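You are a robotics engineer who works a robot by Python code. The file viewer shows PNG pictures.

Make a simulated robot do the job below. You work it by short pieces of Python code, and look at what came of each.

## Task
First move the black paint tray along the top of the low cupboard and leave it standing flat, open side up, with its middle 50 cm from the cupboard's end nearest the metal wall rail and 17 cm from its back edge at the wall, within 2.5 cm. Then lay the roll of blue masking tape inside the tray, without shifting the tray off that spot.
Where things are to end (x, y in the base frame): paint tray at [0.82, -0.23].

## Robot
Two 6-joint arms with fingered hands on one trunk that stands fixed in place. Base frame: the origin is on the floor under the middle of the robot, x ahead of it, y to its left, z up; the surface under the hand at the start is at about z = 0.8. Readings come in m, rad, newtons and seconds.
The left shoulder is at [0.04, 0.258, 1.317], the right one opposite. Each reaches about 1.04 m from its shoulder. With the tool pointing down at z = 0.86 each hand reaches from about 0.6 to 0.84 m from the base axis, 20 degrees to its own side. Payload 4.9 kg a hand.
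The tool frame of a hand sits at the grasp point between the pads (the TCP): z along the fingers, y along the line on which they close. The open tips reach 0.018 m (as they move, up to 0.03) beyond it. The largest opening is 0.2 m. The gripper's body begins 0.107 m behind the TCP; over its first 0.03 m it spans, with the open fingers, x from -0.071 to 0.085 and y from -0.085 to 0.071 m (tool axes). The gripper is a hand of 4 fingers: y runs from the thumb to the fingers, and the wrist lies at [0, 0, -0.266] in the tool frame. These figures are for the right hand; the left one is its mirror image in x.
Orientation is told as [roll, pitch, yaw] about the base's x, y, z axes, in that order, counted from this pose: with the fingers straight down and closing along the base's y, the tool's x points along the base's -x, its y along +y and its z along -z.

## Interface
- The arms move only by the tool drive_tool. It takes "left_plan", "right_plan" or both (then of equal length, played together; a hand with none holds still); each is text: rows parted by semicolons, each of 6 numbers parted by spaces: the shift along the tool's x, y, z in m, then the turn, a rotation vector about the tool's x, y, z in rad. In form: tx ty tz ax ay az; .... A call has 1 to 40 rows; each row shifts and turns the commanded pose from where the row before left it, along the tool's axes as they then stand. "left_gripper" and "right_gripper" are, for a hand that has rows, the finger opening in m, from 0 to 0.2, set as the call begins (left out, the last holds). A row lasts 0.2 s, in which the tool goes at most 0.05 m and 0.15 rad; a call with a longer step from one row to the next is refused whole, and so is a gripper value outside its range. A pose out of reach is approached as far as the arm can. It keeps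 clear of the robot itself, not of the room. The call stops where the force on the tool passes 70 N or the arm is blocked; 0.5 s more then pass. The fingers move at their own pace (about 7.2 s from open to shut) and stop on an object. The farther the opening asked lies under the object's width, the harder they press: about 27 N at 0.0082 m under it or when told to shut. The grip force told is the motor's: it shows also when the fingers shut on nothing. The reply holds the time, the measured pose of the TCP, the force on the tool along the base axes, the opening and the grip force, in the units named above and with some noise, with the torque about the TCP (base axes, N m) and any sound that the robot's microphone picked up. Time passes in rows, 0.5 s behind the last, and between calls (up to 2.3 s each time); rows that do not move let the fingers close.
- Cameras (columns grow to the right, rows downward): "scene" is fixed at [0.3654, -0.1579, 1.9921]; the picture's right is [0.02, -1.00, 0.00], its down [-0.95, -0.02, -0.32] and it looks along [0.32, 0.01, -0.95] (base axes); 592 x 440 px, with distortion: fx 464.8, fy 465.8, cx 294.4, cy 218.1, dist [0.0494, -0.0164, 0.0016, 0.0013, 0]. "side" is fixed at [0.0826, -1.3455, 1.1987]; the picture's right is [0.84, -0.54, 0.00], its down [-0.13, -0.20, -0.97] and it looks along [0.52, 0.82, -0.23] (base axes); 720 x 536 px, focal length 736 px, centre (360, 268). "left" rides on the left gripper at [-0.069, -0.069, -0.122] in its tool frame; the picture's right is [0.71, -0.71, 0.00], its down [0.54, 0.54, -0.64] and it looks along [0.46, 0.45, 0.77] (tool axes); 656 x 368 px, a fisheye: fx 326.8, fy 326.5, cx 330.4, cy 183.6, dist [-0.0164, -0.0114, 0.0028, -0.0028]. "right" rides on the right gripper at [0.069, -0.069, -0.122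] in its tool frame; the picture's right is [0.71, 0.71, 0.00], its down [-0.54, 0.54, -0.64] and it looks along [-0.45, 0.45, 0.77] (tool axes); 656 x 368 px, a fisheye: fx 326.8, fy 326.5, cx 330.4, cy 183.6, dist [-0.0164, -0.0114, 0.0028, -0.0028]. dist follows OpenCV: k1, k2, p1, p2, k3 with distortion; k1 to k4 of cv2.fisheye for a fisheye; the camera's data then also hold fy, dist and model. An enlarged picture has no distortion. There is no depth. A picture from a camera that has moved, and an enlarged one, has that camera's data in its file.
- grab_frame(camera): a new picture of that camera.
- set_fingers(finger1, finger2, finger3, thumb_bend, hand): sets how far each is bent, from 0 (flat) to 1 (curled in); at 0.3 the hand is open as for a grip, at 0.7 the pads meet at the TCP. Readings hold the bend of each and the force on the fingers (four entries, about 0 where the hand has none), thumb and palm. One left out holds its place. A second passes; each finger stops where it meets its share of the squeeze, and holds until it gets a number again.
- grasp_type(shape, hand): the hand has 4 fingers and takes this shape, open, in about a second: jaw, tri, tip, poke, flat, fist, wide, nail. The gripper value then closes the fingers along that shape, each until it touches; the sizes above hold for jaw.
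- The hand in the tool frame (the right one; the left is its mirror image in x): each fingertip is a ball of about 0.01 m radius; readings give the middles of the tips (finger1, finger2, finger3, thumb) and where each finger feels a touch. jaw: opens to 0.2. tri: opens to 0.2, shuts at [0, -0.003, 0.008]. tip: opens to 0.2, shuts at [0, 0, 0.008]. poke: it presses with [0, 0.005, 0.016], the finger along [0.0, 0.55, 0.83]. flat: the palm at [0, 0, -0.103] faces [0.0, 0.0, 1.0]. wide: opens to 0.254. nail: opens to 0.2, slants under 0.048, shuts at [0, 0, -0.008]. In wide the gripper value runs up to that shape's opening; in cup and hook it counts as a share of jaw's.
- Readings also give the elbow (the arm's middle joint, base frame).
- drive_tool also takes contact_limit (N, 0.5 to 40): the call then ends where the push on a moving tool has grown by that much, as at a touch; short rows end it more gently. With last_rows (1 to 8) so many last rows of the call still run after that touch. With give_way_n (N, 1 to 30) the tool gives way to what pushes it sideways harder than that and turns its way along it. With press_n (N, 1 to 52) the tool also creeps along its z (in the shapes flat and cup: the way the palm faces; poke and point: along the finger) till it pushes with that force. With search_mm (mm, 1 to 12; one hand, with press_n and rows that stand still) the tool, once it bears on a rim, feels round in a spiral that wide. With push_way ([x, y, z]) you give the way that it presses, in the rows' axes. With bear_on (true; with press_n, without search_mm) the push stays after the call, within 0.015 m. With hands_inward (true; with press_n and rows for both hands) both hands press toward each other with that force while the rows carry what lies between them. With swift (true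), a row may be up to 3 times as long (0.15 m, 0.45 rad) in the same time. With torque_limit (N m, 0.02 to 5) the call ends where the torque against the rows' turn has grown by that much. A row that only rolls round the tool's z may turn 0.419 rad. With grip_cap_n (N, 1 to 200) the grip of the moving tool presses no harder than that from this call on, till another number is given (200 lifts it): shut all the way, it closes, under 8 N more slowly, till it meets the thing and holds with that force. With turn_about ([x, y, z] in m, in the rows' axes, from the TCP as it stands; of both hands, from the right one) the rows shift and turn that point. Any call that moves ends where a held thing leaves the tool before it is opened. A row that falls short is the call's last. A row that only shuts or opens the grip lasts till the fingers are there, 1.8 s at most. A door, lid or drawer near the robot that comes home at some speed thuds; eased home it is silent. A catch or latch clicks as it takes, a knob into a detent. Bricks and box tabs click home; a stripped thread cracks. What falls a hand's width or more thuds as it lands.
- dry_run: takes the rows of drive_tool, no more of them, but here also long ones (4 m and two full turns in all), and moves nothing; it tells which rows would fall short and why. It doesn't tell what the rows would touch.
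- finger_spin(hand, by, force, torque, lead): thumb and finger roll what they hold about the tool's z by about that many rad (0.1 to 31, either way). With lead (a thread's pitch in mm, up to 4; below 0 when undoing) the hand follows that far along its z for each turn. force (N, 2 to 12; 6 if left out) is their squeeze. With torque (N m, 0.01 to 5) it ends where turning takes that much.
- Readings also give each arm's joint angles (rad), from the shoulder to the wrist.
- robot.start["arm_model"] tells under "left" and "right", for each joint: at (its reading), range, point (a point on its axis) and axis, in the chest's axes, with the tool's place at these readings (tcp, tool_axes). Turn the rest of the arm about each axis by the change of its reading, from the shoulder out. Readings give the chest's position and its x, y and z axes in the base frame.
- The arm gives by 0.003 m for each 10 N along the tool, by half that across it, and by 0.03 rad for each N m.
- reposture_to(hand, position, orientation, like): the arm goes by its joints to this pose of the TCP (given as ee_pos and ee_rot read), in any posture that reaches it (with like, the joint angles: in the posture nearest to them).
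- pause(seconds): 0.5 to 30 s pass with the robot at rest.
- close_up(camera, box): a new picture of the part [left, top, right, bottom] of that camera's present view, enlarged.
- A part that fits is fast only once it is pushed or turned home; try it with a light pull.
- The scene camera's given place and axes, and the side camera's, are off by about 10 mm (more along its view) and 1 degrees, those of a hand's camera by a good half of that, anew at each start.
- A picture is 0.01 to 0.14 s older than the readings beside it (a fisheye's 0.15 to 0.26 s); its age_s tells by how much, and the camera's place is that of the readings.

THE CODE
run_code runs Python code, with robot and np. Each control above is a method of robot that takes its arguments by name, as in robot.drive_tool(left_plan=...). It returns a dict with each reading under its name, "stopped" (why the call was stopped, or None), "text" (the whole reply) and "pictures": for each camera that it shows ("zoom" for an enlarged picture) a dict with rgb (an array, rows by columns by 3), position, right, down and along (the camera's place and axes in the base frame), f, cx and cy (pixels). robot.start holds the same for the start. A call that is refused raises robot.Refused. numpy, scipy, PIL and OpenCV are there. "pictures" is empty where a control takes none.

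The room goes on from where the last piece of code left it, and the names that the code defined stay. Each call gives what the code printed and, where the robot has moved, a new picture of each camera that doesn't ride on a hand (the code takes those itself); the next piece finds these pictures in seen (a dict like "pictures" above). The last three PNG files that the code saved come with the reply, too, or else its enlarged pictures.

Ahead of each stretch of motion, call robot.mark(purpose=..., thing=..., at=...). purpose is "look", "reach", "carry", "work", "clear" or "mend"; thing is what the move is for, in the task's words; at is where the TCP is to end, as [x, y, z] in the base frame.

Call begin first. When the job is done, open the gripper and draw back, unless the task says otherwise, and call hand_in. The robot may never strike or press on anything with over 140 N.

Request:
begin()

```text
The code runs in /workdir/runs/start0.
clock: 0.0
left_ee_pos: [0.7362, 0.0498, 1.0608]
left_ee_rot: [0.002, -0.002, -0.419]
left_wrist_force: [0.3, -0.5, 0.6]
left_wrist_torque: [-0.01, -0.01, -0.02]
left_width: 0.1999
left_grasp_force: 0.0
left_shape: jaw
left_bend: [0.3, 0.3, 0.3, 0.3]
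left_finger forces: [0.1, 0.0, 0.0, 0.0, 0.1, 0.0]
left_fingertips: [[-0.1107, 0.0, 0.0074], [-0.0002, 0.1103, 0.0085], [0.1093, 0.0001, 0.0084], [-0.0001, -0.1102, 0.0082]]
left_joint angles: [1.11, -0.325, 0.0, 0.876, 0.967, -2.672, 2.503]
left_elbow: [0.3721, 0.1401, 1.1894]
right_ee_pos: [0.4595, -0.5222, 1.1368]
right_ee_rot: [0.0, -0.001, -0.417]
right_wrist_force: [0.1, -0.7, -0.1]
right_wrist_torque: [-0.01, 0.0, 0.04]
right_width: 0.1996
right_grasp_force: 0.0
right_shape: jaw
right_bend: [0.3, 0.3, 0.3, 0.3]
right_finger forces: [0.0, 0.0, 0.1, 0.0, 0.0, 0.0]
right_fingertips: [[0.109, -0.0002, 0.0081], [0.0002, 0.1088, 0.0088], [-0.1086, -0.0001, 0.0084], [-0.0004, -0.1094, 0.0082]]
right_joint angles: [0.012, 1.869, 0.0, 1.897, -1.845, 1.796, 1.74]
right_elbow: [0.0712, -0.6136, 1.4271]
chest position: [-0.0004, 0.0003, 1.3163]
chest axes: [[1.0, 0.0, 0.0], [0.0, 1.0, 0.0], [0.0, 0.0, 1.0]]
at 0 s; pictures: scene, side
```

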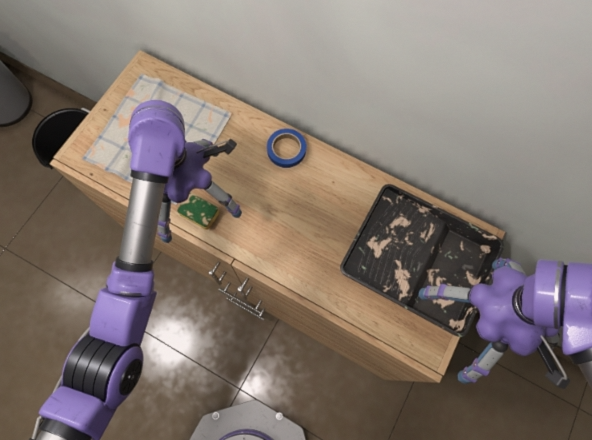

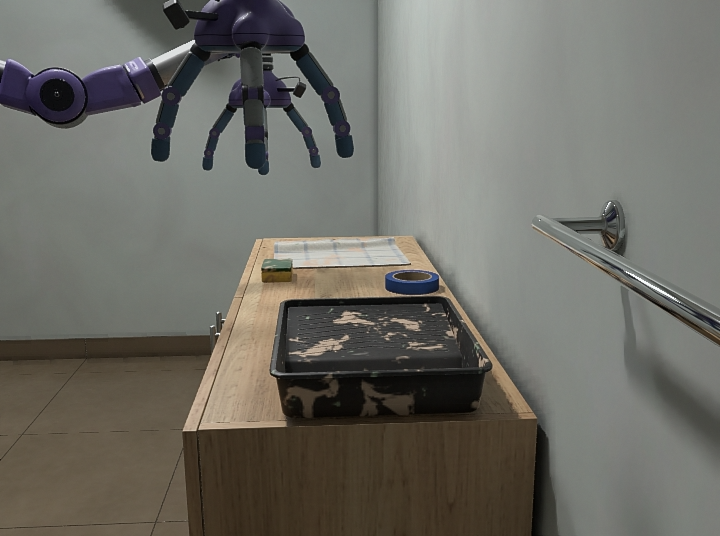

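```python
import json
print(robot.start.keys())
print(robot.start['arm_model'])
for k,v in robot.start['pictures'].items():
    print(k,{a:b for a,b in v.items() if a!='rgb'})
from PIL import Image
r=robot.close_up(camera='scene',box=[320,160,540,360]); print(r['text'])
z1=r['pictures']['zoom']; print({a:b for a,b in z1.items() if a!='rgb'}, z1['rgb'].shape)
Image.fromarray(z1['rgb']).save('a.png')
r=robot.close_up(camera='side',box=[250,250,520,440]); z2=r['pictures']['zoom']; print({a:b for a,b in z2.items() if a!='rgb'}, z2['rgb'].shape)
Image.fromarray(z2['rgb']).save('b.png')
r=robot.close_up(camera='scene',box=[236,108,336,188]); z3=r['pictures']['zoom']; print({a:b for a,b in z3.items() if a!='rgb'}, z3['rgb'].shape)
Image.fromarray(z3['rgb']).save('c.png')
```

```text
dict_keys(['stopped', 'text', 'clock', 'left_ee_pos', 'left_ee_rot', 'left_wrist_force', 'left_wrist_torque', 'left_width', 'left_grasp_force', 'left_shape', 'left_bend', 'left_finger forces', 'left_fingertips', 'left_joint angles', 'left_elbow', 'right_ee_pos', 'right_ee_rot', 'right_wrist_force', 'right_wrist_torque', 'right_width', 'right_grasp_force', 'right_shape', 'right_bend', 'right_finger forces', 'right_fingertips', 'right_joint angles', 'right_elbow', 'chest position', 'chest axes', 'pictures', 'arm_model'])
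{'left': {'at': [1.11038, -0.32411, 0.0, 0.87685, 0.96674, -2.67123, 2.50228], 'range': [[-1.15192, 2.96706], [-0.40143, 2.56563], [0.0, 0.0], [0.03491, 2.51327], [-2.86234, 2.86234], [-2.86234, 2.86234], [-3.00197, 3.00197]], 'point': [[0.04, 0.1816, 0.0], [0.04, 0.2581, 0.0], [0.1351, 0.2224, -0.0471], [0.3715, 0.1393, -0.1278], [0.4962, 0.1053, -0.1038], [0.7355, 0.0502, 0.0097], [0.7356, 0.0502, -0.0453]], 'axis': [[0.0, -1.0, 0.0], [0.4443, 0.0, 0.8959], [0.0, 0.0, 0.0], [-0.2853, -0.9479, 0.1415], [-0.8847, 0.2037, -0.4194], [-0.8456, -0.1899, 0.4989], [-0.0014, -0.0005, 1.0]], 'slides': [False, False, False, False, False, False, False], 'tcp': [0.7359, 0.0503, -0.256], 'tool_axes': [[-0.9137, 0.4064, -0.001], [0.4064, 0.9137, 0.001], [0.0014, 0.0005, -1.0]]}, 'right': {'at': [0.01152, 1.86855, 0.0, 1.89647, -1.84464, 1.79559, 1.74027], 'range': [[-1.15192, 2.96706], [-0.40143, 2.56563], [0.0, 0.0], [0.03491, 2.51327], [-2.86234, 2.86234], [-2.86234, 2.86234], [-3.00197, 3.00197]], 'point': [[0.04, -0.1817, 0.0], [0.04, -0.2581, 0.0], [0.0396, -0.3651, 0.0328], [0.0715, -0.6149, 0.1098], [0.2026, -0.6056, 0.1085], [0.4592, -0.5228, 0.086], [0.4592, -0.5228, 0.031]], 'axis': [[0.0, -1.0, 0.0], [-0.9999, 0.0, -0.0115], [0.0, 0.0, 0.0], [-0.011, 0.2934, 0.9559], [0.9484, 0.3059, -0.083], [0.2128, 0.8394, -0.5001], [0.0, 0.0001, -1.0]], 'slides': [False, False, False, False, False, False, False], 'tcp': [0.4592, -0.5228, -0.1797], 'tool_axes': [[-0.914, 0.4058, 0.0001], [0.4058, 0.914, 0.0001], [0.0, 0.0001, -1.0]]}}
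scene {'position': array([ 0.3654, -0.1579,  1.9921]), 'right': array([ 0.0163, -0.9999,  0.    ]), 'down': array([-0.9487, -0.0155, -0.3157]), 'along': array([ 0.3156,  0.0051, -0.9489]), 'f': 464.8, 'cx': 294.4, 'cy': 218.1, 'fy': 465.8, 'dist': array([ 0.0494, -0.0164,  0.0016,  0.0013,  0.    ]), 'model': 'radial', 'age_s': 0.123}
right {'position': array([ 0.369 , -0.5579,  1.2568]), 'right': array([-0.3596,  0.9331,  0.0012]), 'down': array([0.7154, 0.275 , 0.6424]), 'along': array([ 0.5991,  0.2318, -0.7664]), 'f': 326.8, 'cx': 330.4, 'cy': 183.6, 'fy': 326.5, 'dist': array([-0.0164, -0.0114,  0.0028, -0.0028]), 'model': 'fisheye', 'age_s': 0.237}
left {'position': array([ 0.7707, -0.0408,  1.183 ]), 'right': array([-0.9337, -0.358 , -0.0021]), 'down': array([-0.2752,  0.7141,  0.6436]), 'along': array([-0.2289,  0.6015, -0.7653]), 'f': 326.8, 'cx': 330.4, 'cy': 183.6, 'fy': 326.5, 'dist': array([-0.0164, -0.0114,  0.0028, -0.0028]), 'model': 'fisheye', 'age_s': 0.24}
side {'position': array([ 0.0826, -1.3455,  1.1987]), 'right': array([ 0.8431, -0.5378,  0.    ]), 'down': array([-0.1259, -0.1973, -0.9722]), 'along': array([ 0.5229,  0.8196, -0.234 ]), 'f': 736.3, 'cx': 360.0, 'cy': 268.0, 'age_s': 0.09}
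2.23 times; it has an f, cx and cy of its own
{'position': array([ 0.3654, -0.1579,  1.9921]), 'right': array([ 0.0163, -0.9999,  0.    ]), 'down': array([-0.9487, -0.0155, -0.3157]), 'along': array([ 0.3156,  0.0051, -0.9489]), 'f': 1038.6, 'cx': -2.9, 'cy': 129.5, 'age_s': 0.123} (444, 592, 3)
{'position': array([ 0.0826, -1.3455,  1.1987]), 'right': array([ 0.8431, -0.5378,  0.    ]), 'down': array([-0.1259, -0.1973, -0.9722]), 'along': array([ 0.5229,  0.8196, -0.234 ]), 'f': 1963.5, 'cx': 293.3, 'cy': 62.7, 'age_s': 0.09} (536, 720, 3)
{'position': array([ 0.3654, -0.1579,  1.9921]), 'right': array([ 0.0163, -0.9999,  0.    ]), 'down': array([-0.9487, -0.0155, -0.3157]), 'along': array([ 0.3156,  0.0051, -0.9489]), 'f': 2589.7, 'cx': 342.8, 'cy': 611.0, 'age_s': 0.123} (444, 592, 3)
at 0 s; pictures: a.png, b.png, c.png
```

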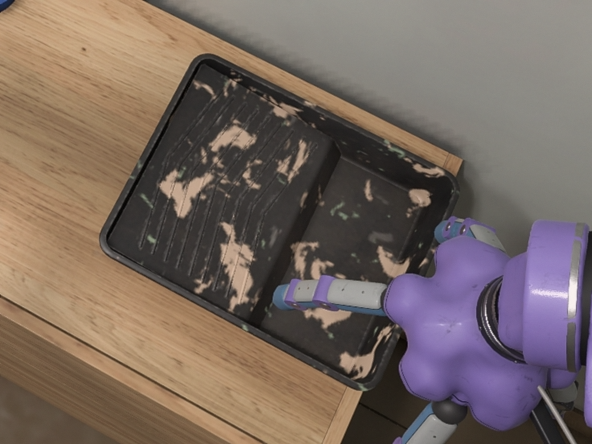

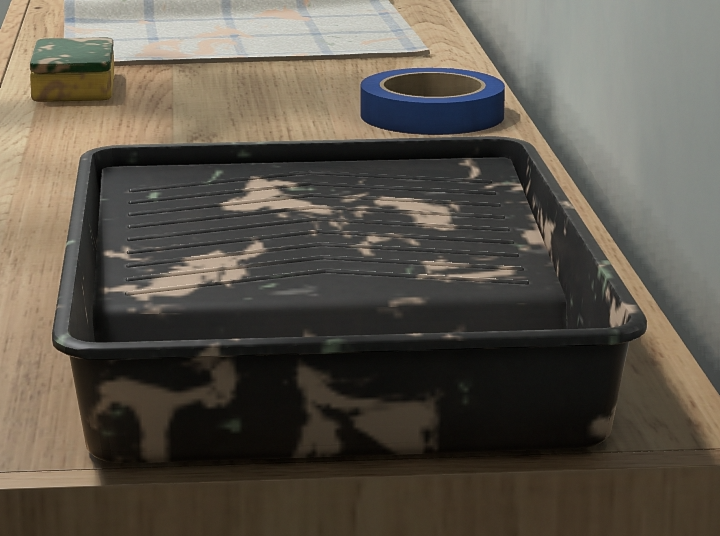

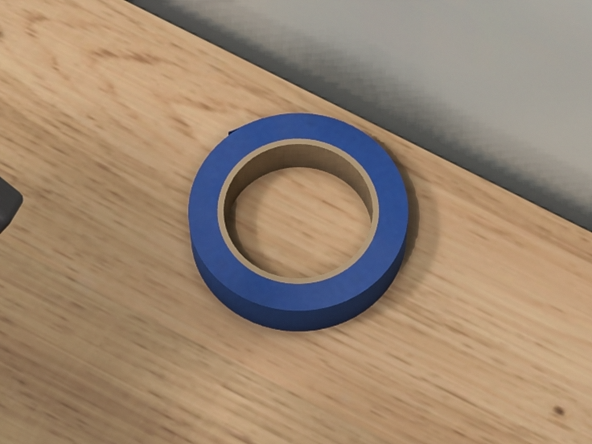

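```python
import cv2
def ray(p,u,v):
    m=p.get('model')
    K=np.array([[p['f'],0,p['cx']],[0,p.get('fy',p['f']),p['cy']],[0,0,1.]])
    pt=np.array([[[u,v]]],float)
    if m=='fisheye': x,y=cv2.fisheye.undistortPoints(pt,K,np.array(p['dist'],float))[0,0]
    elif m=='radial': x,y=cv2.undistortPoints(pt,K,np.array(p['dist'],float))[0,0]
    else: x,y=(u-p['cx'])/p['f'],(v-p['cy'])/p['f']
    d=p['right']*x+p['down']*y+p['along']; return p['position'],d/np.linalg.norm(d)
def onz(p,u,v,z):
    o,d=ray(p,u,v); return o+d*(z-o[2])/d[2]
def proj(p,X):
    X=np.atleast_2d(np.array(X,float))-p['position']
    c=np.stack([X@p['right'],X@p['down'],X@p['along']],1)
    K=np.array([[p['f'],0,p['cx']],[0,p.get('fy',p['f']),p['cy']],[0,0,1.]])
    m=p.get('model')
    if m=='fisheye': return cv2.fisheye.projectPoints(c[None],np.zeros(3),np.zeros(3),K,np.array(p['dist'],float))[0].reshape(-1,2)
    return cv2.projectPoints(c,np.zeros(3),np.zeros(3),K,np.array(p['dist'],float) if m else None)[0].reshape(-1,2)
def tri(*obs):
    A=np.zeros((3,3));b=np.zeros(3);rs=[]
    for p,u,v in obs:
        o,d=ray(p,u,v);M=np.eye(3)-np.outer(d,d);A+=M;b+=M@o;rs.append((M,o))
    X=np.linalg.solve(A,b);return X,[round(np.linalg.norm(M@(X-o)),4) for M,o in rs]
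np.set_printoptions(precision=4,suppress=True)
S=robot.start['pictures']
def sv(p,n,s=2):
    im=Image.fromarray(p['rgb']); im.resize((int(im.width*s),int(im.height*s)),Image.LANCZOS).save(n)
sv(S['left'],'a.png');sv(S['right'],'b.png');sv(S['scene'],'c.png')
# cupboard corners
print('back right',tri((z1,463,160),(S['side'],537,418)))
print('front right',tri((S['scene'],440,382),(S['side'],183,431)))
print('back left',tri((S['scene'],141,50),(S['side'],413,236)))
print('front left',tri((S['scene'],51,163),(S['side'],256,238)))
print('tape top',tri((z3,298,211),(z2,433,84)))
```

```text
back right (array([ 0.7438, -0.7227,  0.7839]), [np.float64(0.0073), np.float64(0.0073)])
front right (array([ 0.3538, -0.5107,  0.7843]), [np.float64(0.0015), np.float64(0.0015)])
back left (array([1.3145, 0.3247, 0.7894]), [np.float64(0.0126), np.float64(0.0126)])
front left (array([0.9231, 0.5302, 0.7942]), [np.float64(0.0078), np.float64(0.0078)])
tape top (array([ 0.979 , -0.1298,  0.8148]), [np.float64(0.0096), np.float64(0.0096)])
at 0 s; pictures: a.png, b.png, c.png
```

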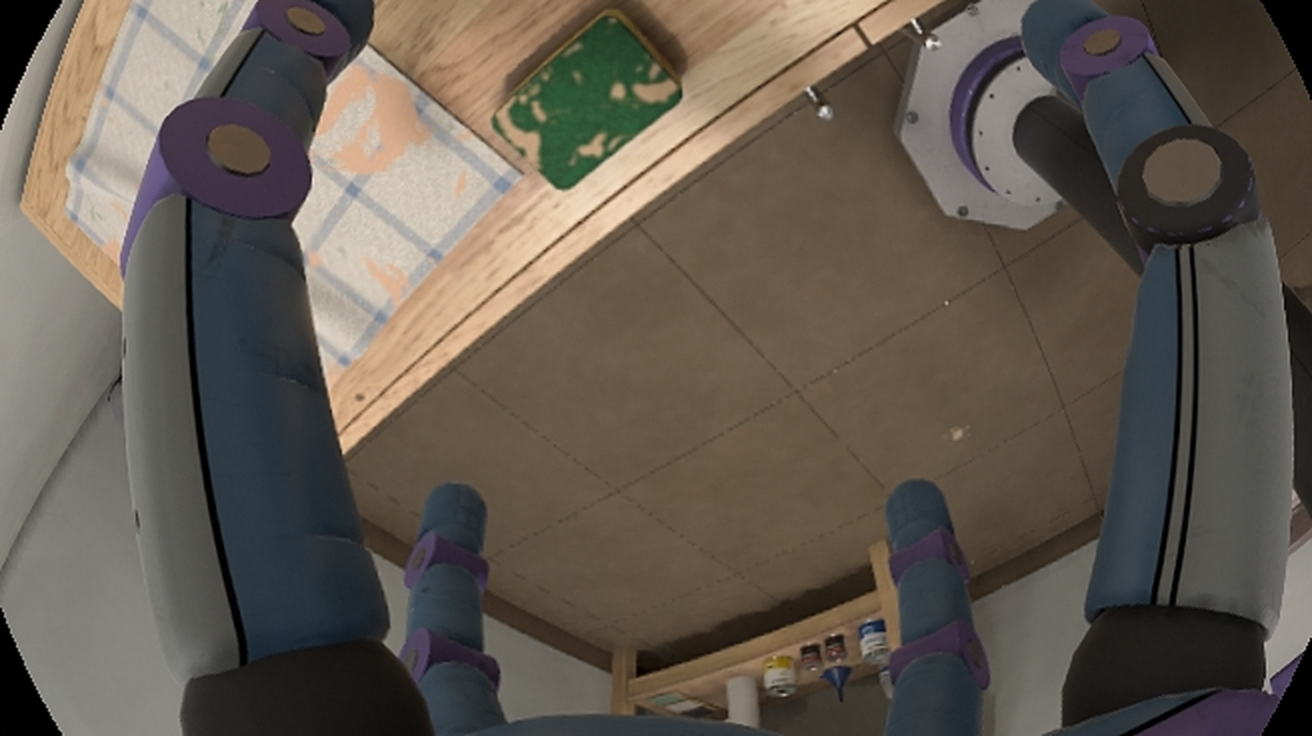

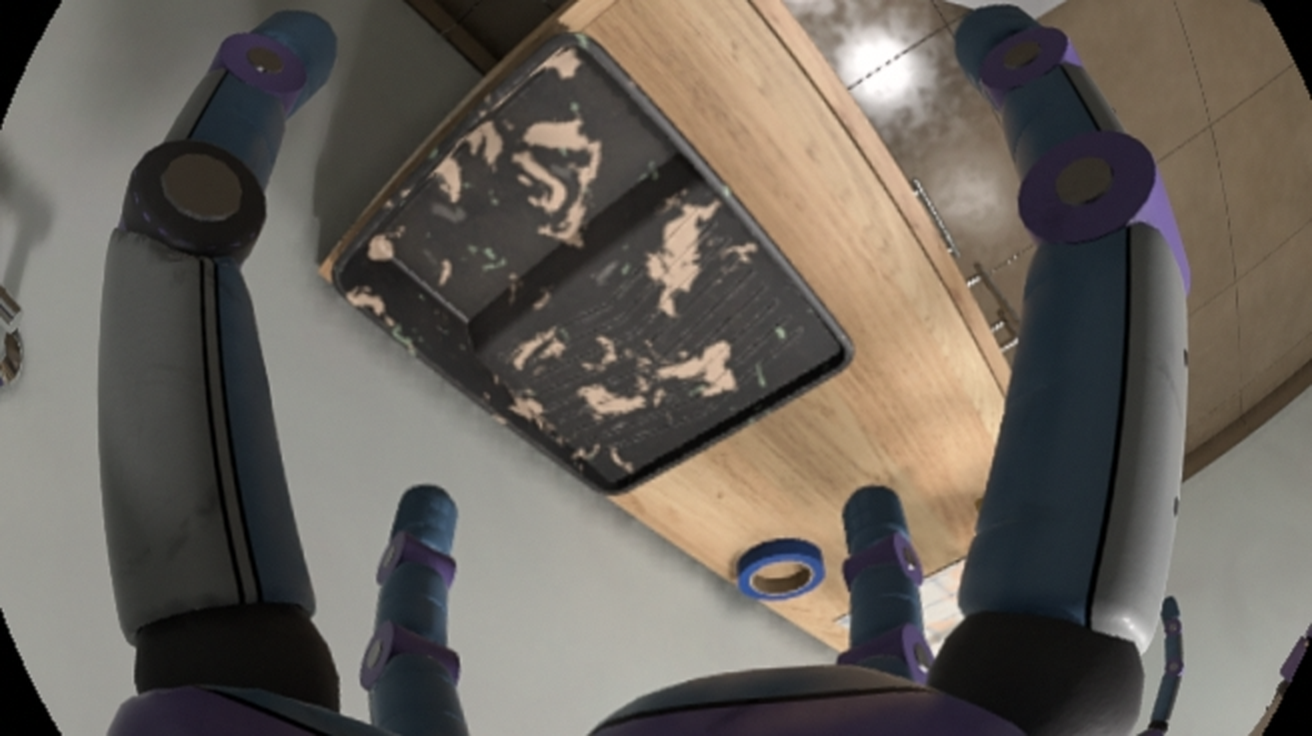

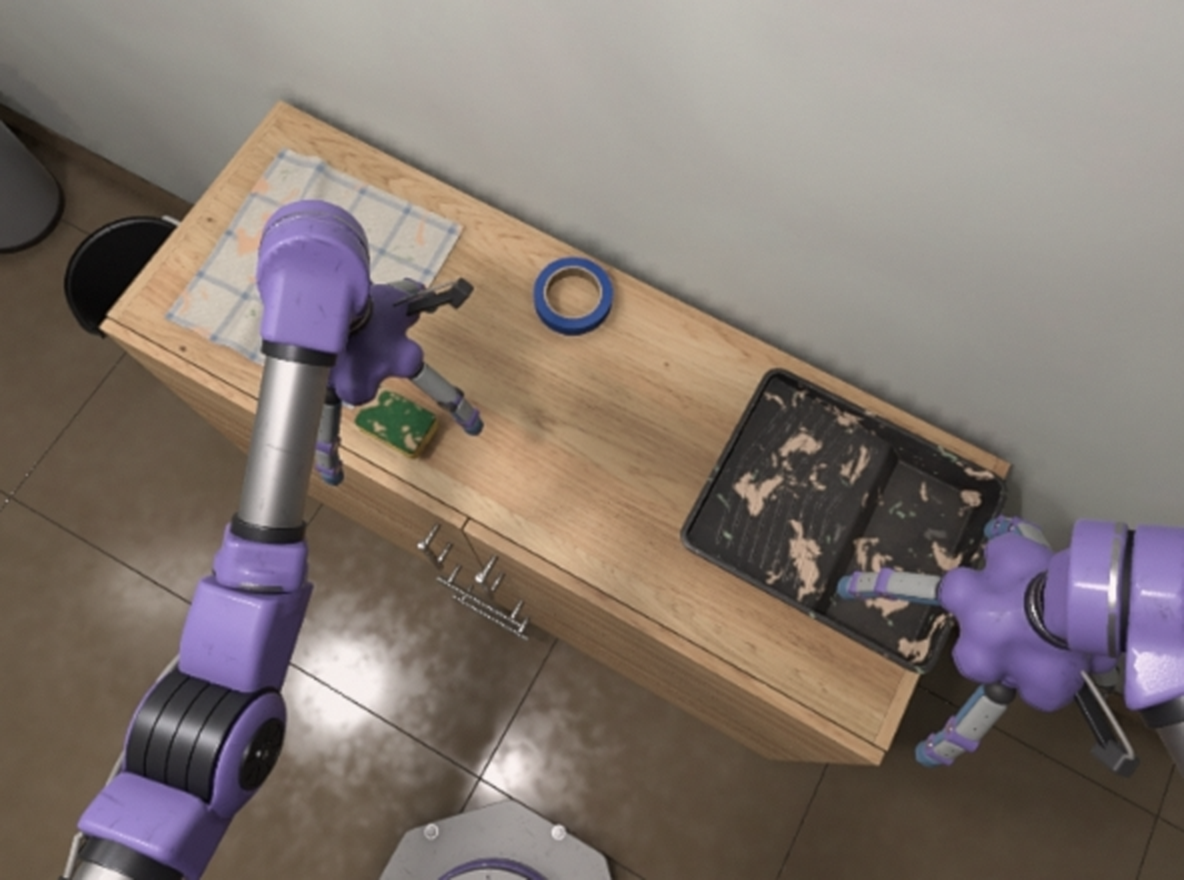

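```python
def cu(cam,box):
    return robot.close_up(camera=cam,box=box)['pictures']['zoom']
def grid(ps,n,cols=2,step=50):
    ims=[]
    for p in ps:
        im=p['rgb'].copy()
        h,w=im.shape[:2]
        for x in range(0,w,step):
            cv2.line(im,(x,0),(x,6),(255,255,0),1)
            if x%100==0: cv2.putText(im,str(x),(x+2,16),0,0.4,(255,255,0),1)
        for y in range(0,h,step):
            cv2.line(im,(0,y),(6,y),(255,255,0),1)
            if y%100==0 and y: cv2.putText(im,str(y),(8,y+4),0,0.4,(255,255,0),1)
        ims.append(im)
    H=max(i.shape[0] for i in ims);W=max(i.shape[1] for i in ims)
    rows=(len(ims)+cols-1)//cols
    out=np.zeros((rows*H,cols*W,3),np.uint8)
    for k,i in enumerate(ims): out[(k//cols)*H:(k//cols)*H+i.shape[0],(k%cols)*W:(k%cols)*W+i.shape[1]]=i
    Image.fromarray(out).save(n)
def cuc(cam,u,v,w=100):
    h=w*0.75 if cam in('scene','side') else w*368/656
    return cu(cam,[int(u-w/2),int(v-h/2),int(u+w/2),int(v+h/2)])
sc=[cuc('scene',500,240),cuc('scene',455,365),cuc('scene',141,60),cuc('scene',65,160)]
grid(sc,'a.png')
sd=[cuc('side',510,400,120),cuc('side',200,420,120),cuc('side',400,260,120),cuc('side',270,260,120)]
grid(sd,'b.png')
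sh=cu('side',[130,20,370,200]); grid([sh],'c.png',1)
print([p['rgb'].shape for p in sc+sd])
```

```text
[(444, 592, 3), (444, 592, 3), (444, 592, 3), (444, 592, 3), (536, 720, 3), (536, 720, 3), (536, 720, 3), (536, 720, 3)]
at 0 s; pictures: a.png, b.png, c.png
```

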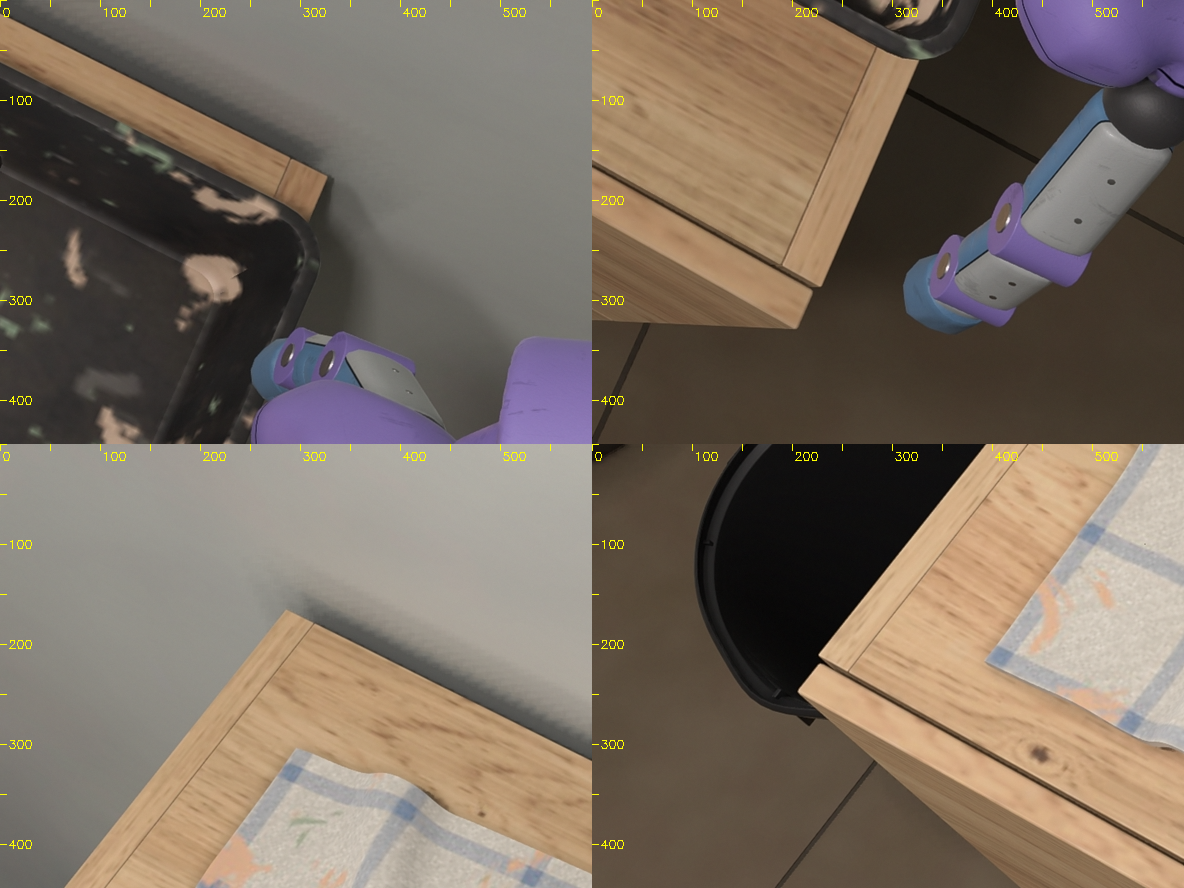

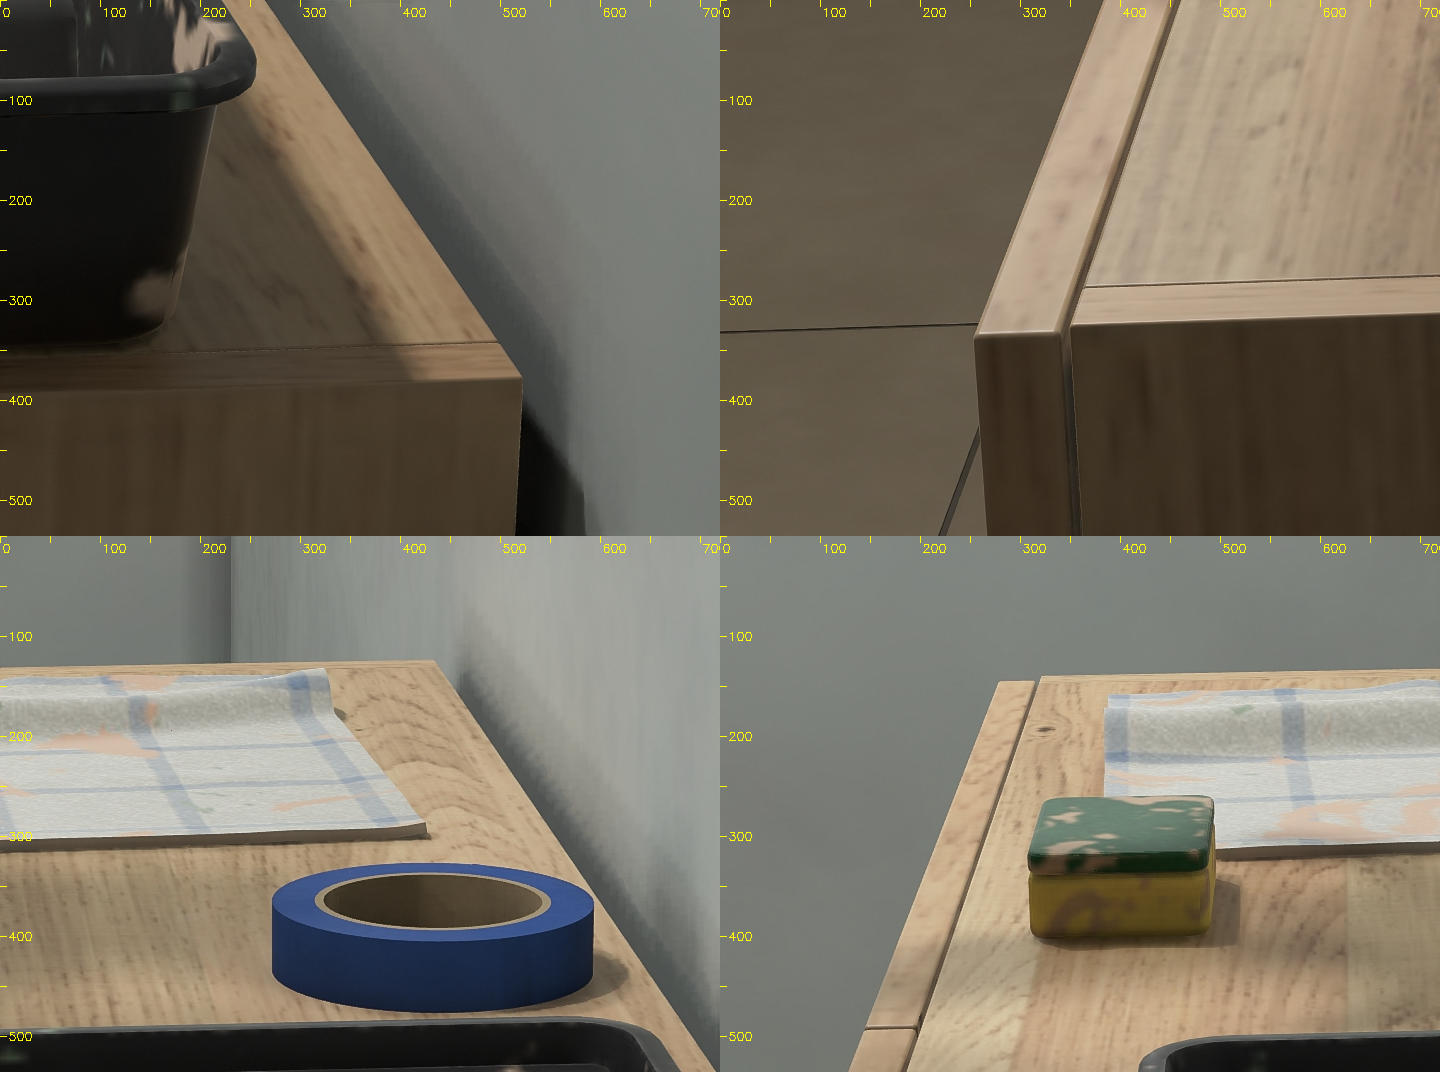

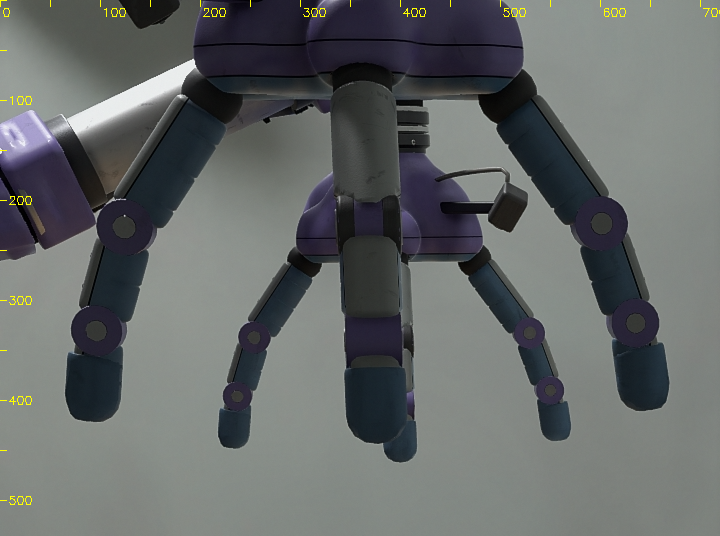

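```python
sc2=[cuc('scene',200,215),cuc('scene',440,300),cuc('scene',390,205),cuc('scene',360,265)]
grid(sc2,'a.png')
rh=[cuc('right',185,140,140),cuc('right',290,40,140),cuc('right',385,280,140),cuc('right',410,180,140),cuc('right',300,225,140),cuc('right',280,125,200)]
grid(rh,'b.png')
lh=[cuc('left',70,100,140),cuc('left',200,185,140),cuc('left',290,60,140),cuc('left',420,40,140)]
grid(lh,'c.png')
print([p['rgb'].shape for p in rh])
print({a:b for a,b in rh[0].items() if a!='rgb'})
```

```text
[(656, 656, 3), (656, 656, 3), (656, 656, 3), (656, 656, 3), (656, 656, 3), (656, 656, 3)]
{'position': array([ 0.369 , -0.5579,  1.2568]), 'right': array([-0.3596,  0.9331,  0.0012]), 'down': array([0.7154, 0.275 , 0.6424]), 'along': array([ 0.5991,  0.2318, -0.7664]), 'f': 1141.8, 'cx': 924.2, 'cy': 515.6, 'age_s': 0.237}
at 0 s; pictures: a.png, b.png, c.png
```

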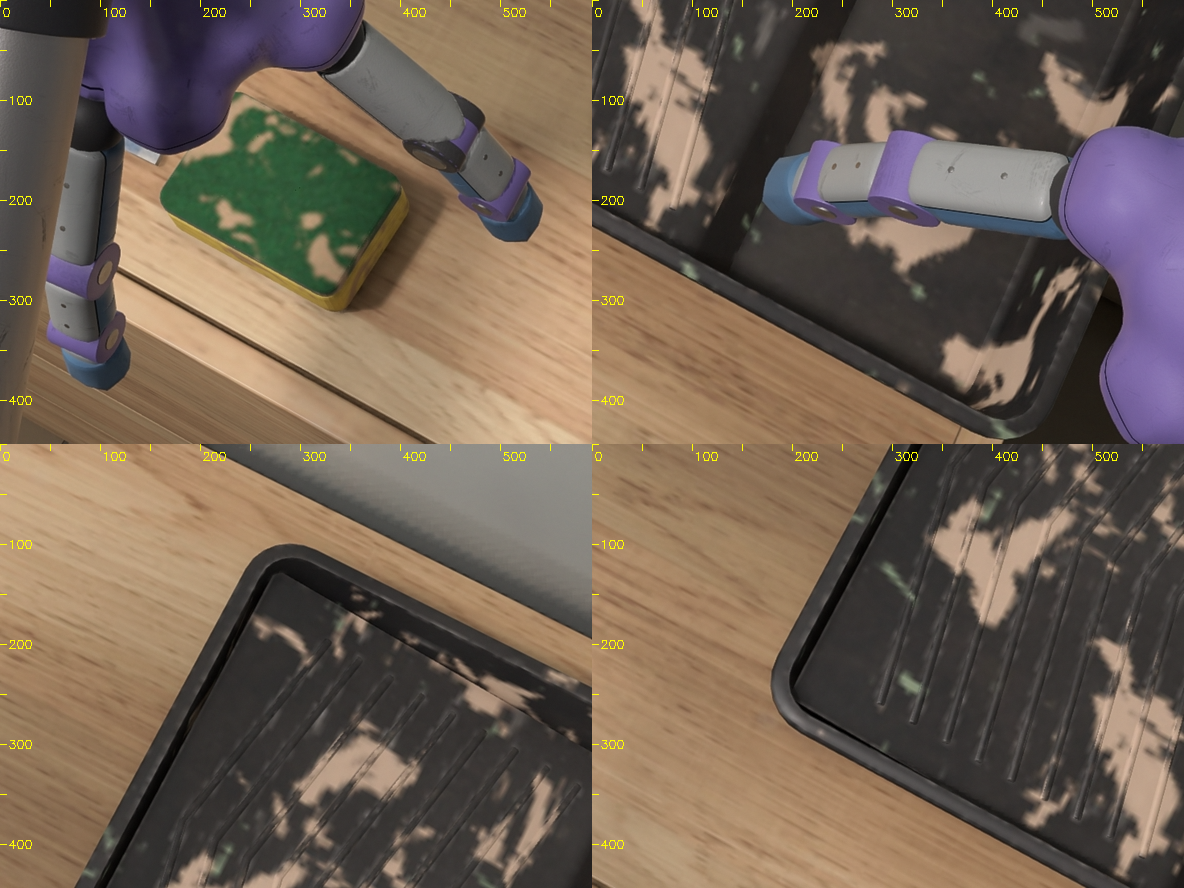

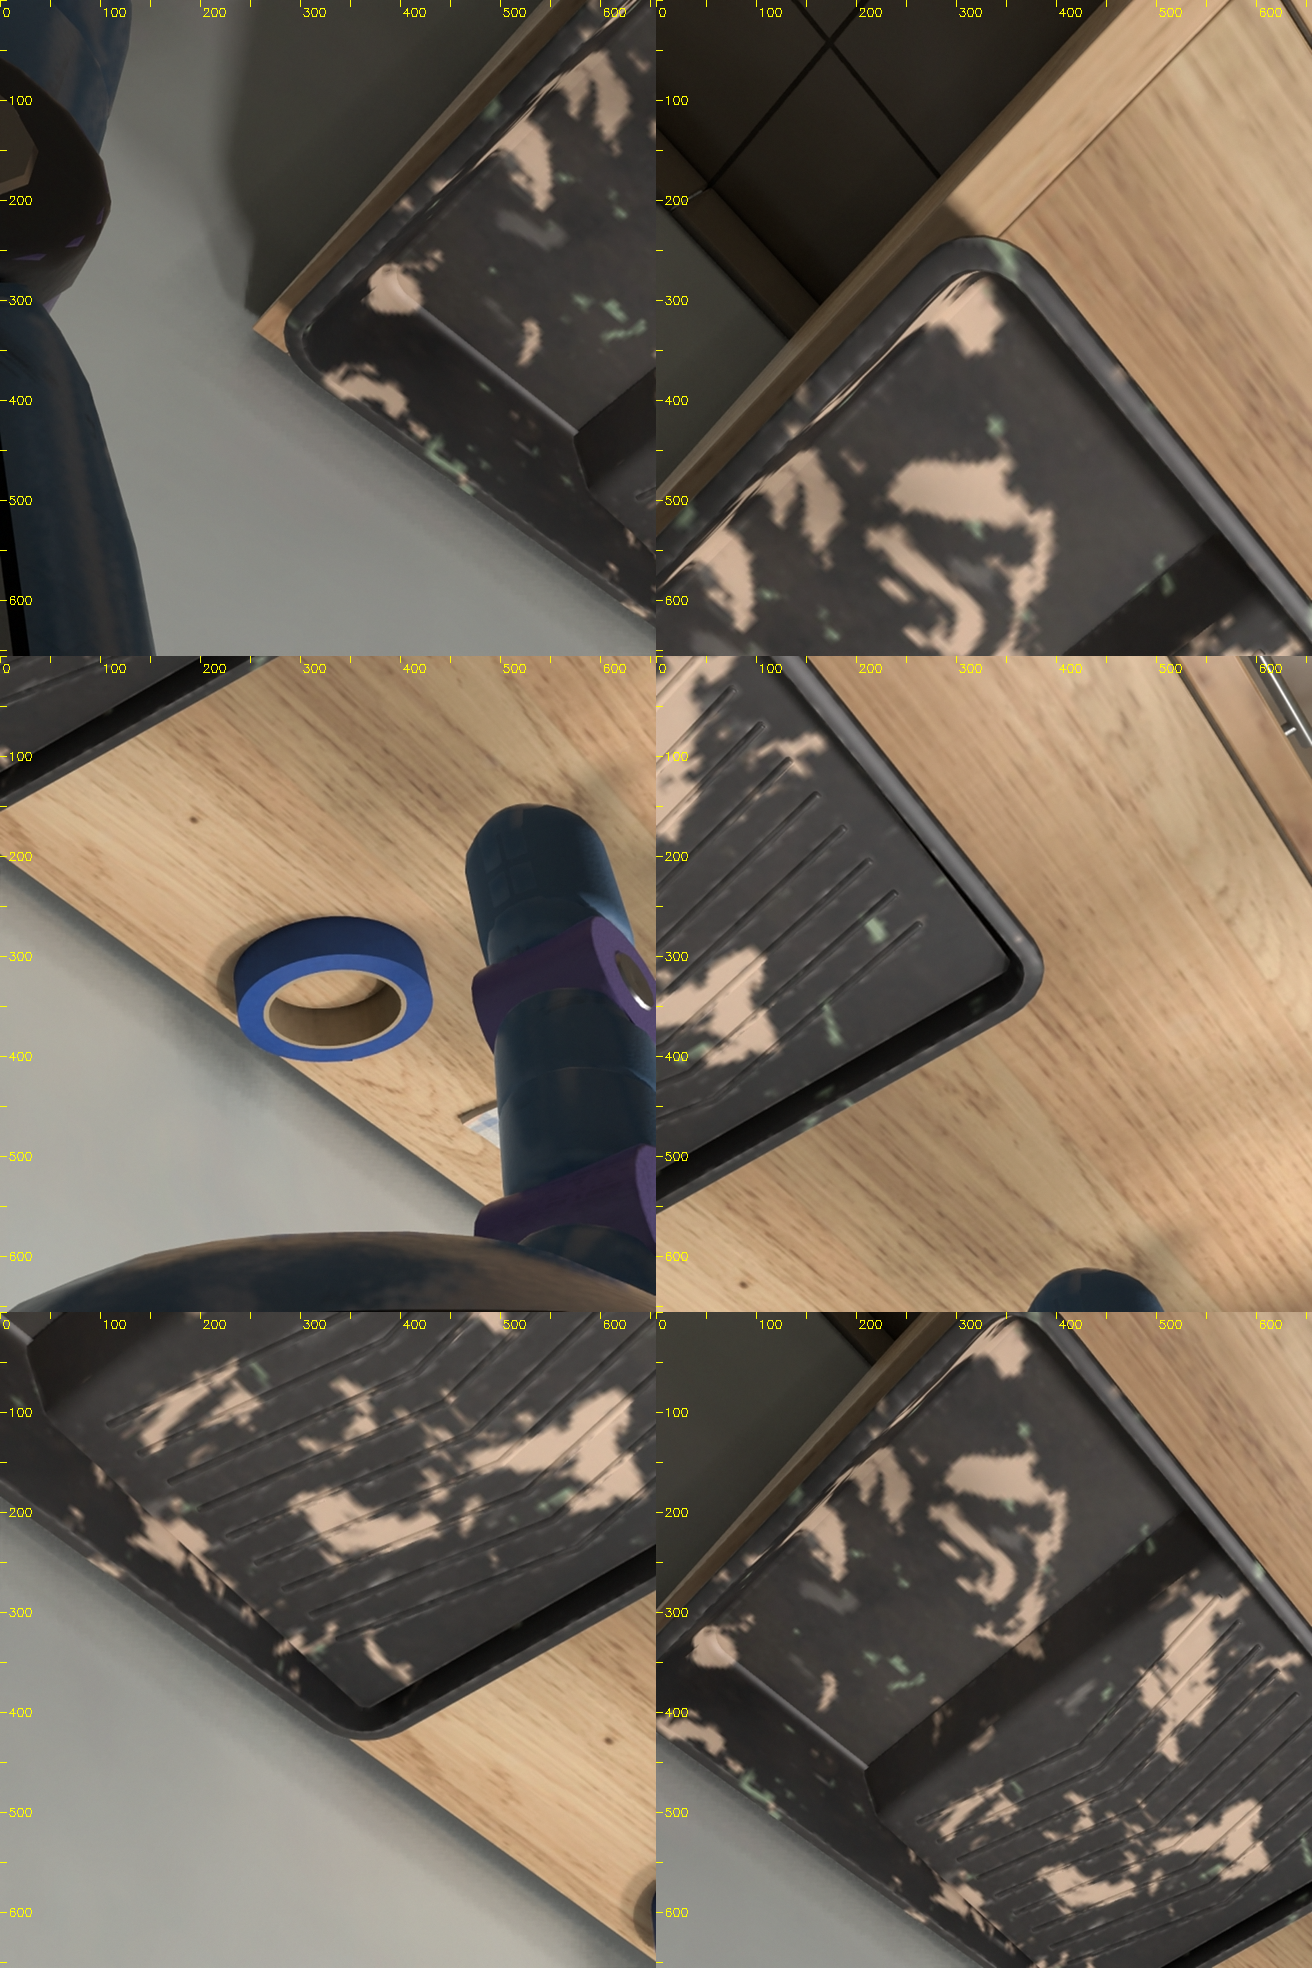

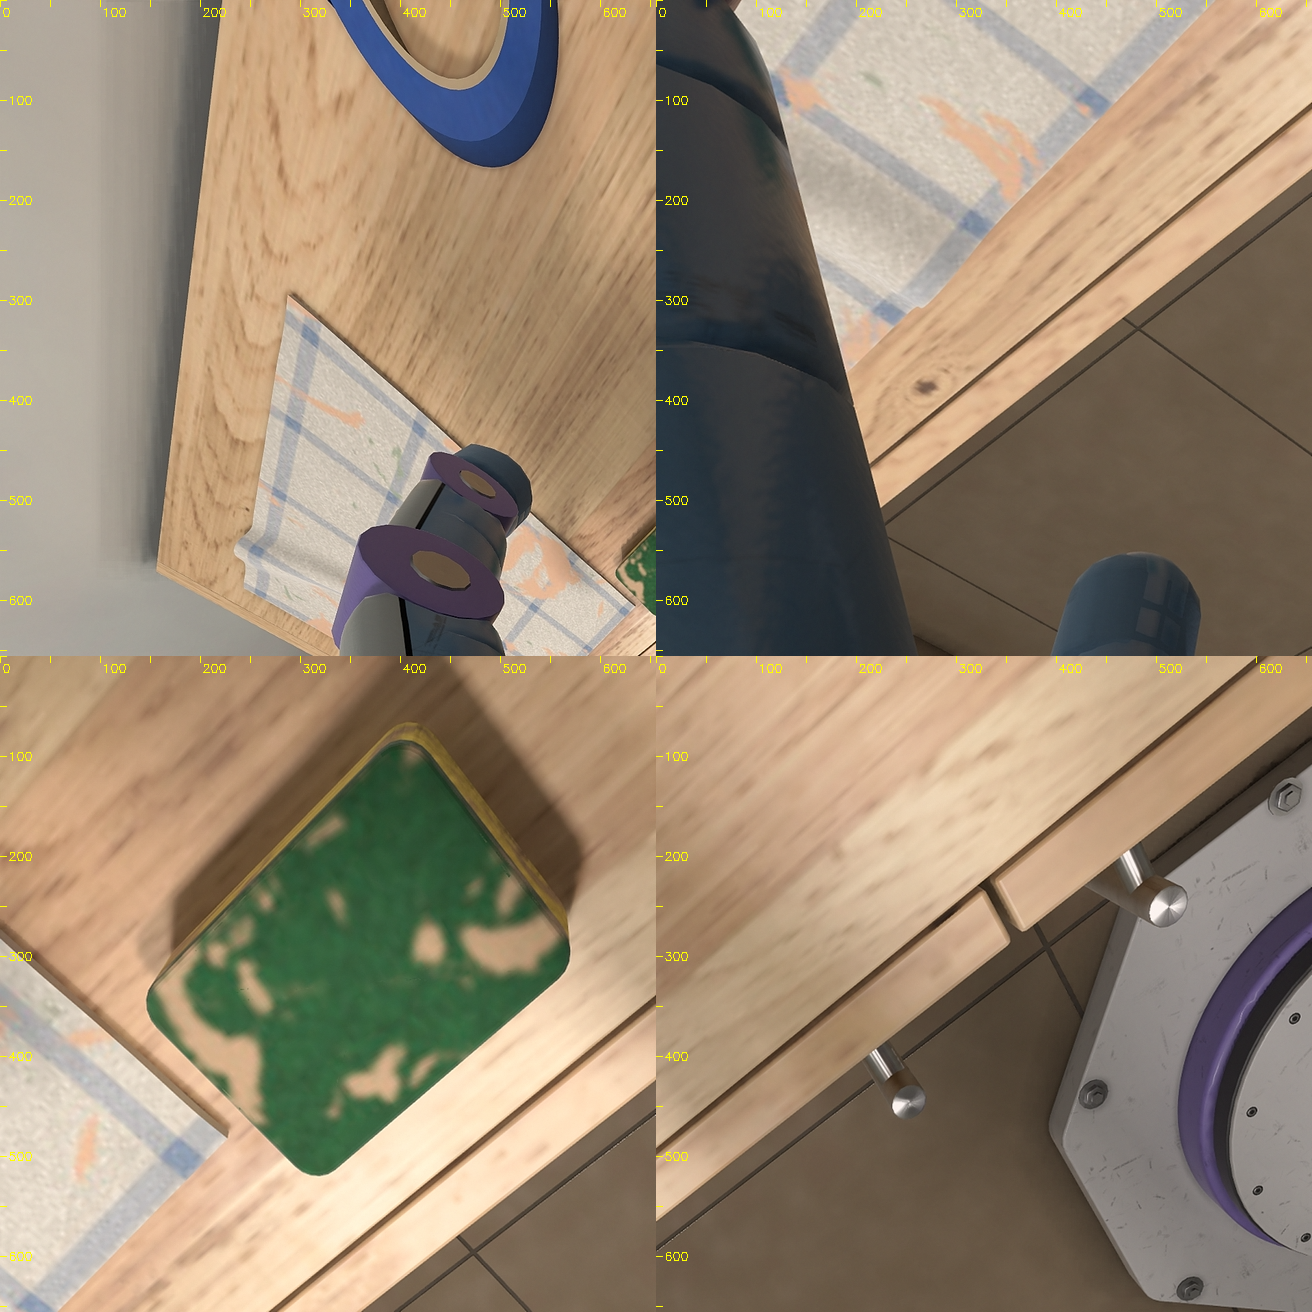

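```python
from scipy.spatial.transform import Rotation as Rot, Slerp
from scipy.optimize import least_squares
R0=np.diag([-1.,1,-1])
def Rof(rpy): return Rot.from_euler('xyz',rpy).as_matrix()@R0
st=robot.start
def tipw(r,h,i): return np.array(r[h+'_ee_pos'])+Rof(r[h+'_ee_rot'])@np.array(r[h+'_fingertips'][i])
cams=['scene','side','right','left']
def corr(p,c6):
    B=np.stack([p['right'],p['down'],p['along']],1)
    B2=B@Rot.from_rotvec(c6[3:]).as_matrix()
    q=dict(p);q['position']=p['position']+B@c6[:3];q['right'],q['down'],q['along']=B2.T;return q
obs=[('BR','scene',sc[0],328,176,1.5),('BR','side',sd[0],522,377,1.5),('BR','right',rh[0],253,328,1.5),
('FR','scene',sc[1],229,287,1.5),('FR','side',sd[1],351,325,1.5),
('BL','scene',sc[2],286,166,1.5),('BL','side',sd[2],436,124,1.5),('BL','left',lh[0],157,572,1.5),
('FL','scene',sc[3],227,211,1.5),('FL','side',sd[3],321,140,1.5),
('k1','scene',sc[3],447,308,1.5),('k1','side',sd[3],325,193,1.5),('k1','left',lh[1],270,386,1.5),
('k2','scene',z3,559,411,1.5),('k2','right',rh[2],194,163,1.5),
('tape','scene',z3,298.5,211,1.5),('tape','side',sd[2],433,365,1.5),('tape','right',rh[2],335,354,2),
('g1','scene',sc2[3],318,240,2),('g1','right',rh[3],221,274,2),('g1','side',z2,154,196,2),
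('g2','scene',sc2[1],96,271,3),('g2','right',rh[5],602,260,3),('g2','side',z2,70,242,3),
('wc','right',rh[0],577,434,2),('wc','scene',z1,341,156,2),
('sp','scene',sc2[0],311,219,2),('sp','left',lh[2],428,287,3),
('R0','side',sh,93,397,4),('R3','side',sh,375,415,4),('R2','side',sh,643,386,4),
('L2','side',sh,234,434,3),('L0','side',sh,555,426,3),('L3','side',sh,400,447,3),
('R0','scene',sc[1],347,296,6),('R1','scene',sc2[1],204,190,6),('R2','scene',sc[0],283,372,6),
('L3','scene',sc2[0],512,213,6),('L2','scene',sc2[0],100,361,6)]
free=['tape','g1','g2','wc','sp']
def unpack(x):
    C={c:x[6*i:6*i+6] for i,c in enumerate(cams)}
    bx,by,zt,a,L,D=x[24:30]
    es=np.array([np.sin(a),np.cos(a),0]);ed=np.array([-np.cos(a),np.sin(a),0]);O=np.array([bx,by,zt])
    P={'BR':O,'FR':O+D*ed,'BL':O+L*es,'FL':O+L*es+D*ed,'k1':np.r_[x[30:32],zt],'k2':np.r_[x[32:34],zt]}
    for i,n in enumerate(free): P[n]=x[34+3*i:37+3*i]
    for i in range(4): P['R%d'%i]=tipw(st,'right',i);P['L%d'%i]=tipw(st,'left',i)
    return C,P,O,es,ed
def res(x):
    C,P,*_=unpack(x);r=[]
    for n,c,p,u,v,s in obs: r+=list((proj(corr(p,C[c]),P[n])[0]-[u,v])/s)
    for c in cams:
        k=1 if c in('scene','side') else .6
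        r+=list(C[c]/(k*np.array([.007,.007,.015,.012,.012,.012])))
    return np.array(r)
x0=np.r_[np.zeros(24),.744,-.72,.79,.5,1.2,.43,.92,.45,.9,-.25, .98,-.13,.81, .63,-.33,.84, .5,-.45,.85, .75,-.58,.79, .8,.08,.82]
sol=least_squares(res,x0);C,P,O,es,ed=unpack(sol.x)
print(sol.cost,sol.x[24:30]);cov=np.linalg.inv(sol.jac.T@sol.jac);print(np.sqrt(np.diag(cov))[24:37])
for c in cams: print(c,C[c])
rr=res(sol.x)
for i,o in enumerate(obs): print(o[0],o[1],(rr[2*i:2*i+2]*o[5]).round(1),end=' | ')
ez=np.array([0,0,1.])
def tocup(X): X=np.array(X)-O; return np.array([X@es,X@ed,X[2]])
def fromcup(s,d,h): return O+s*es+d*ed+h*ez
print()
for n in free: print(n,P[n],tocup(P[n]))
print('target',fromcup(.5,.17,0))
```

```text
11.79483556704545 [ 0.7271 -0.7467  0.8002  0.5078  1.195   0.4181]
[0.0014 0.0017 0.0014 0.0017 0.0037 0.0014 0.0019 0.0028 0.0016 0.0013
 0.0017 0.0015 0.0014]
scene [ 0.0134  0.0012 -0.016   0.0024  0.0117  0.0128]
side [ 0.0021 -0.0005  0.0025  0.0003 -0.0006  0.0066]
right [ 0.0034  0.0004 -0.0043  0.0062  0.0003 -0.0005]
left [-0.0058  0.      0.0053 -0.004  -0.0031  0.0035]
BR scene [-0.7  0.5] | BR side [0.5 0.2] | BR right [-0.2 -0. ] | FR scene [ 0.1 -0.5] | FR side [-0.4 -0.3] | BL scene [ 1.1 -0.8] | BL side [-1.4 -0.2] | BL left [ 0.6 -0.1] | FL scene [-0.3 -0.1] | FL side [ 0.5 -0. ] | k1 scene [-0.3  1.5] | k1 side [0.8 0.3] | k1 left [-0.5  0.1] | k2 scene [ 0.2 -0.1] | k2 right [0.3 0.1] | tape scene [ 0.  -0.4] | tape side [-0.2 -0.1] | tape right [-0.2 -0.7] | g1 scene [0.  0.1] | g1 right [-0.1  0.2] | g1 side [-0.3  0.2] | g2 scene [ 1.4 -0.5] | g2 right [1.7 0.5] | g2 side [-0.  1.] | wc right [-0.1  0.1] | wc scene [-0.3  0.2] | sp scene [-0. -0.] | sp left [ 0. -0.] | R0 side [ 1.8 -0.2] | R3 side [2.2 0.6] | R2 side [-4.3  0.9] |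 L2 side [1.  0.2] | L0 side [ 0.4 -0.5] | L3 side [-0.4 -0.1] | R0 scene [ 2.4 -4.7] | R1 scene [3.3 4. ] | R2 scene [0.7 6.5] | L3 scene [-4.6 -1.4] | L2 scene [-3.2 -5.7] | 
tape [ 0.9701 -0.1569  0.8252] [0.6336 0.0744 0.025 ]
g1 [ 0.6167 -0.355   0.8481] [0.2887 0.2869 0.0479]
g2 [ 0.5151 -0.45    0.8648] [0.1562 0.3296 0.0646]
wc [ 0.7296 -0.5965  0.805 ] [0.1325 0.0709 0.0049]
sp [0.7623 0.0639 0.8379] [0.7255 0.3634 0.0377]
target [ 0.8217 -0.2272  0.8002]
at 0 s; pictures: none, as the robot has not moved
```

```python
def cs(p): return corr(p,C['scene'])
def cd(p): return corr(p,C['side'])
def cr(p): return corr(p,C['right'])
def cl(p): return corr(p,C['left'])
a=onz(cs(z3),188,212,.825);b=onz(cs(z3),409,210,.825);print('tape OD',np.linalg.norm(a-b))
a=onz(cs(z3),223,212,.825);b=onz(cs(z3),374,210,.825);print('tape ID',np.linalg.norm(a-b))
def ortho(p,h,s0=-.05,s1=.45,d0=-.03,d1=.40,px=.0005):
    s=np.arange(s1,s0,-px);d=np.arange(d0,d1,px)
    Sg,Dg=np.meshgrid(s,d)
    X=O+Sg[...,None]*es+Dg[...,None]*ed+h*ez
    Y=X-p['position'];zc=Y@p['along']
    u=(Y@p['right'])/zc*p['f']+p['cx'];v=(Y@p['down'])/zc*p['f']+p['cy']
    im=cv2.remap(p['rgb'],u.astype('f4'),v.astype('f4'),cv2.INTER_CUBIC)
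    im=(255*(im/255.)**.65).astype('u1')
    for t in np.arange(np.ceil(s0/.05)*.05,s1,.05):
        x=int(round((s1-t)/px));im[::4,x]=(0,255,255);cv2.putText(im,'%.2f'%t,(x+2,12),0,.4,(255,0,0),1)
    for t in np.arange(np.ceil(d0/.05)*.05,d1,.05):
        y=int(round((t-d0)/px))
        if y<im.shape[0]: im[y,::4]=(0,255,255);cv2.putText(im,'%.2f'%t,(2,y-2),0,.4,(255,0,0),1)
    return im
Image.fromarray(ortho(cs(z1),.062)).save('a.png')
rw=cu('right',[150,0,440,260])
Image.fromarray(ortho(cr(rw),.062)).save('b.png')
Image.fromarray(ortho(cr(rw),.004)).save('c.png')
print('ramp corner back',tocup(tri((cs(sc2[2]),277,128),(cr(rh[4]),367,395),(cd(z2),512,157))[0]))
print('ramp corner front',tocup(tri((cs(sc2[3]),204,255),(cr(rh[3]),353,311),(cd(z2),101,167))[0]))
print('rib1 back',tocup(tri((cr(rh[4]),106,111),(cd(z2),528,281))[0]))
print('rib9 front',tocup(tri((cs(sc2[3]),287,262),(cr(rh[3]),265,266),(cd(z2),130,190))[0]))
for u,v in [(95,462),(600,450)]: print('bottom',tocup(onz(cd(z2),u,v,.8)))
```

```text
tape OD 0.11217432560477425
tape ID 0.07664776823980209
Traceback (most recent call last):
  File "code6", line 22, in <module>
    Image.fromarray(ortho(cs(z1),.062)).save('a.png')
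                    ~~~~~^^^^^^^^^^^^^
  File "code6", line 17, in ortho
    x=int(round((s1-t)/px));im[::4,x]=(0,255,255);cv2.putText(im,'%.2f'%t,(x+2,12),0,.4,(255,0,0),1)
                            ~~^^^^^^^
IndexError: index 1000 is out of bounds for axis 1 with size 1000
at 0 s; pictures: none, as the robot has not moved
```

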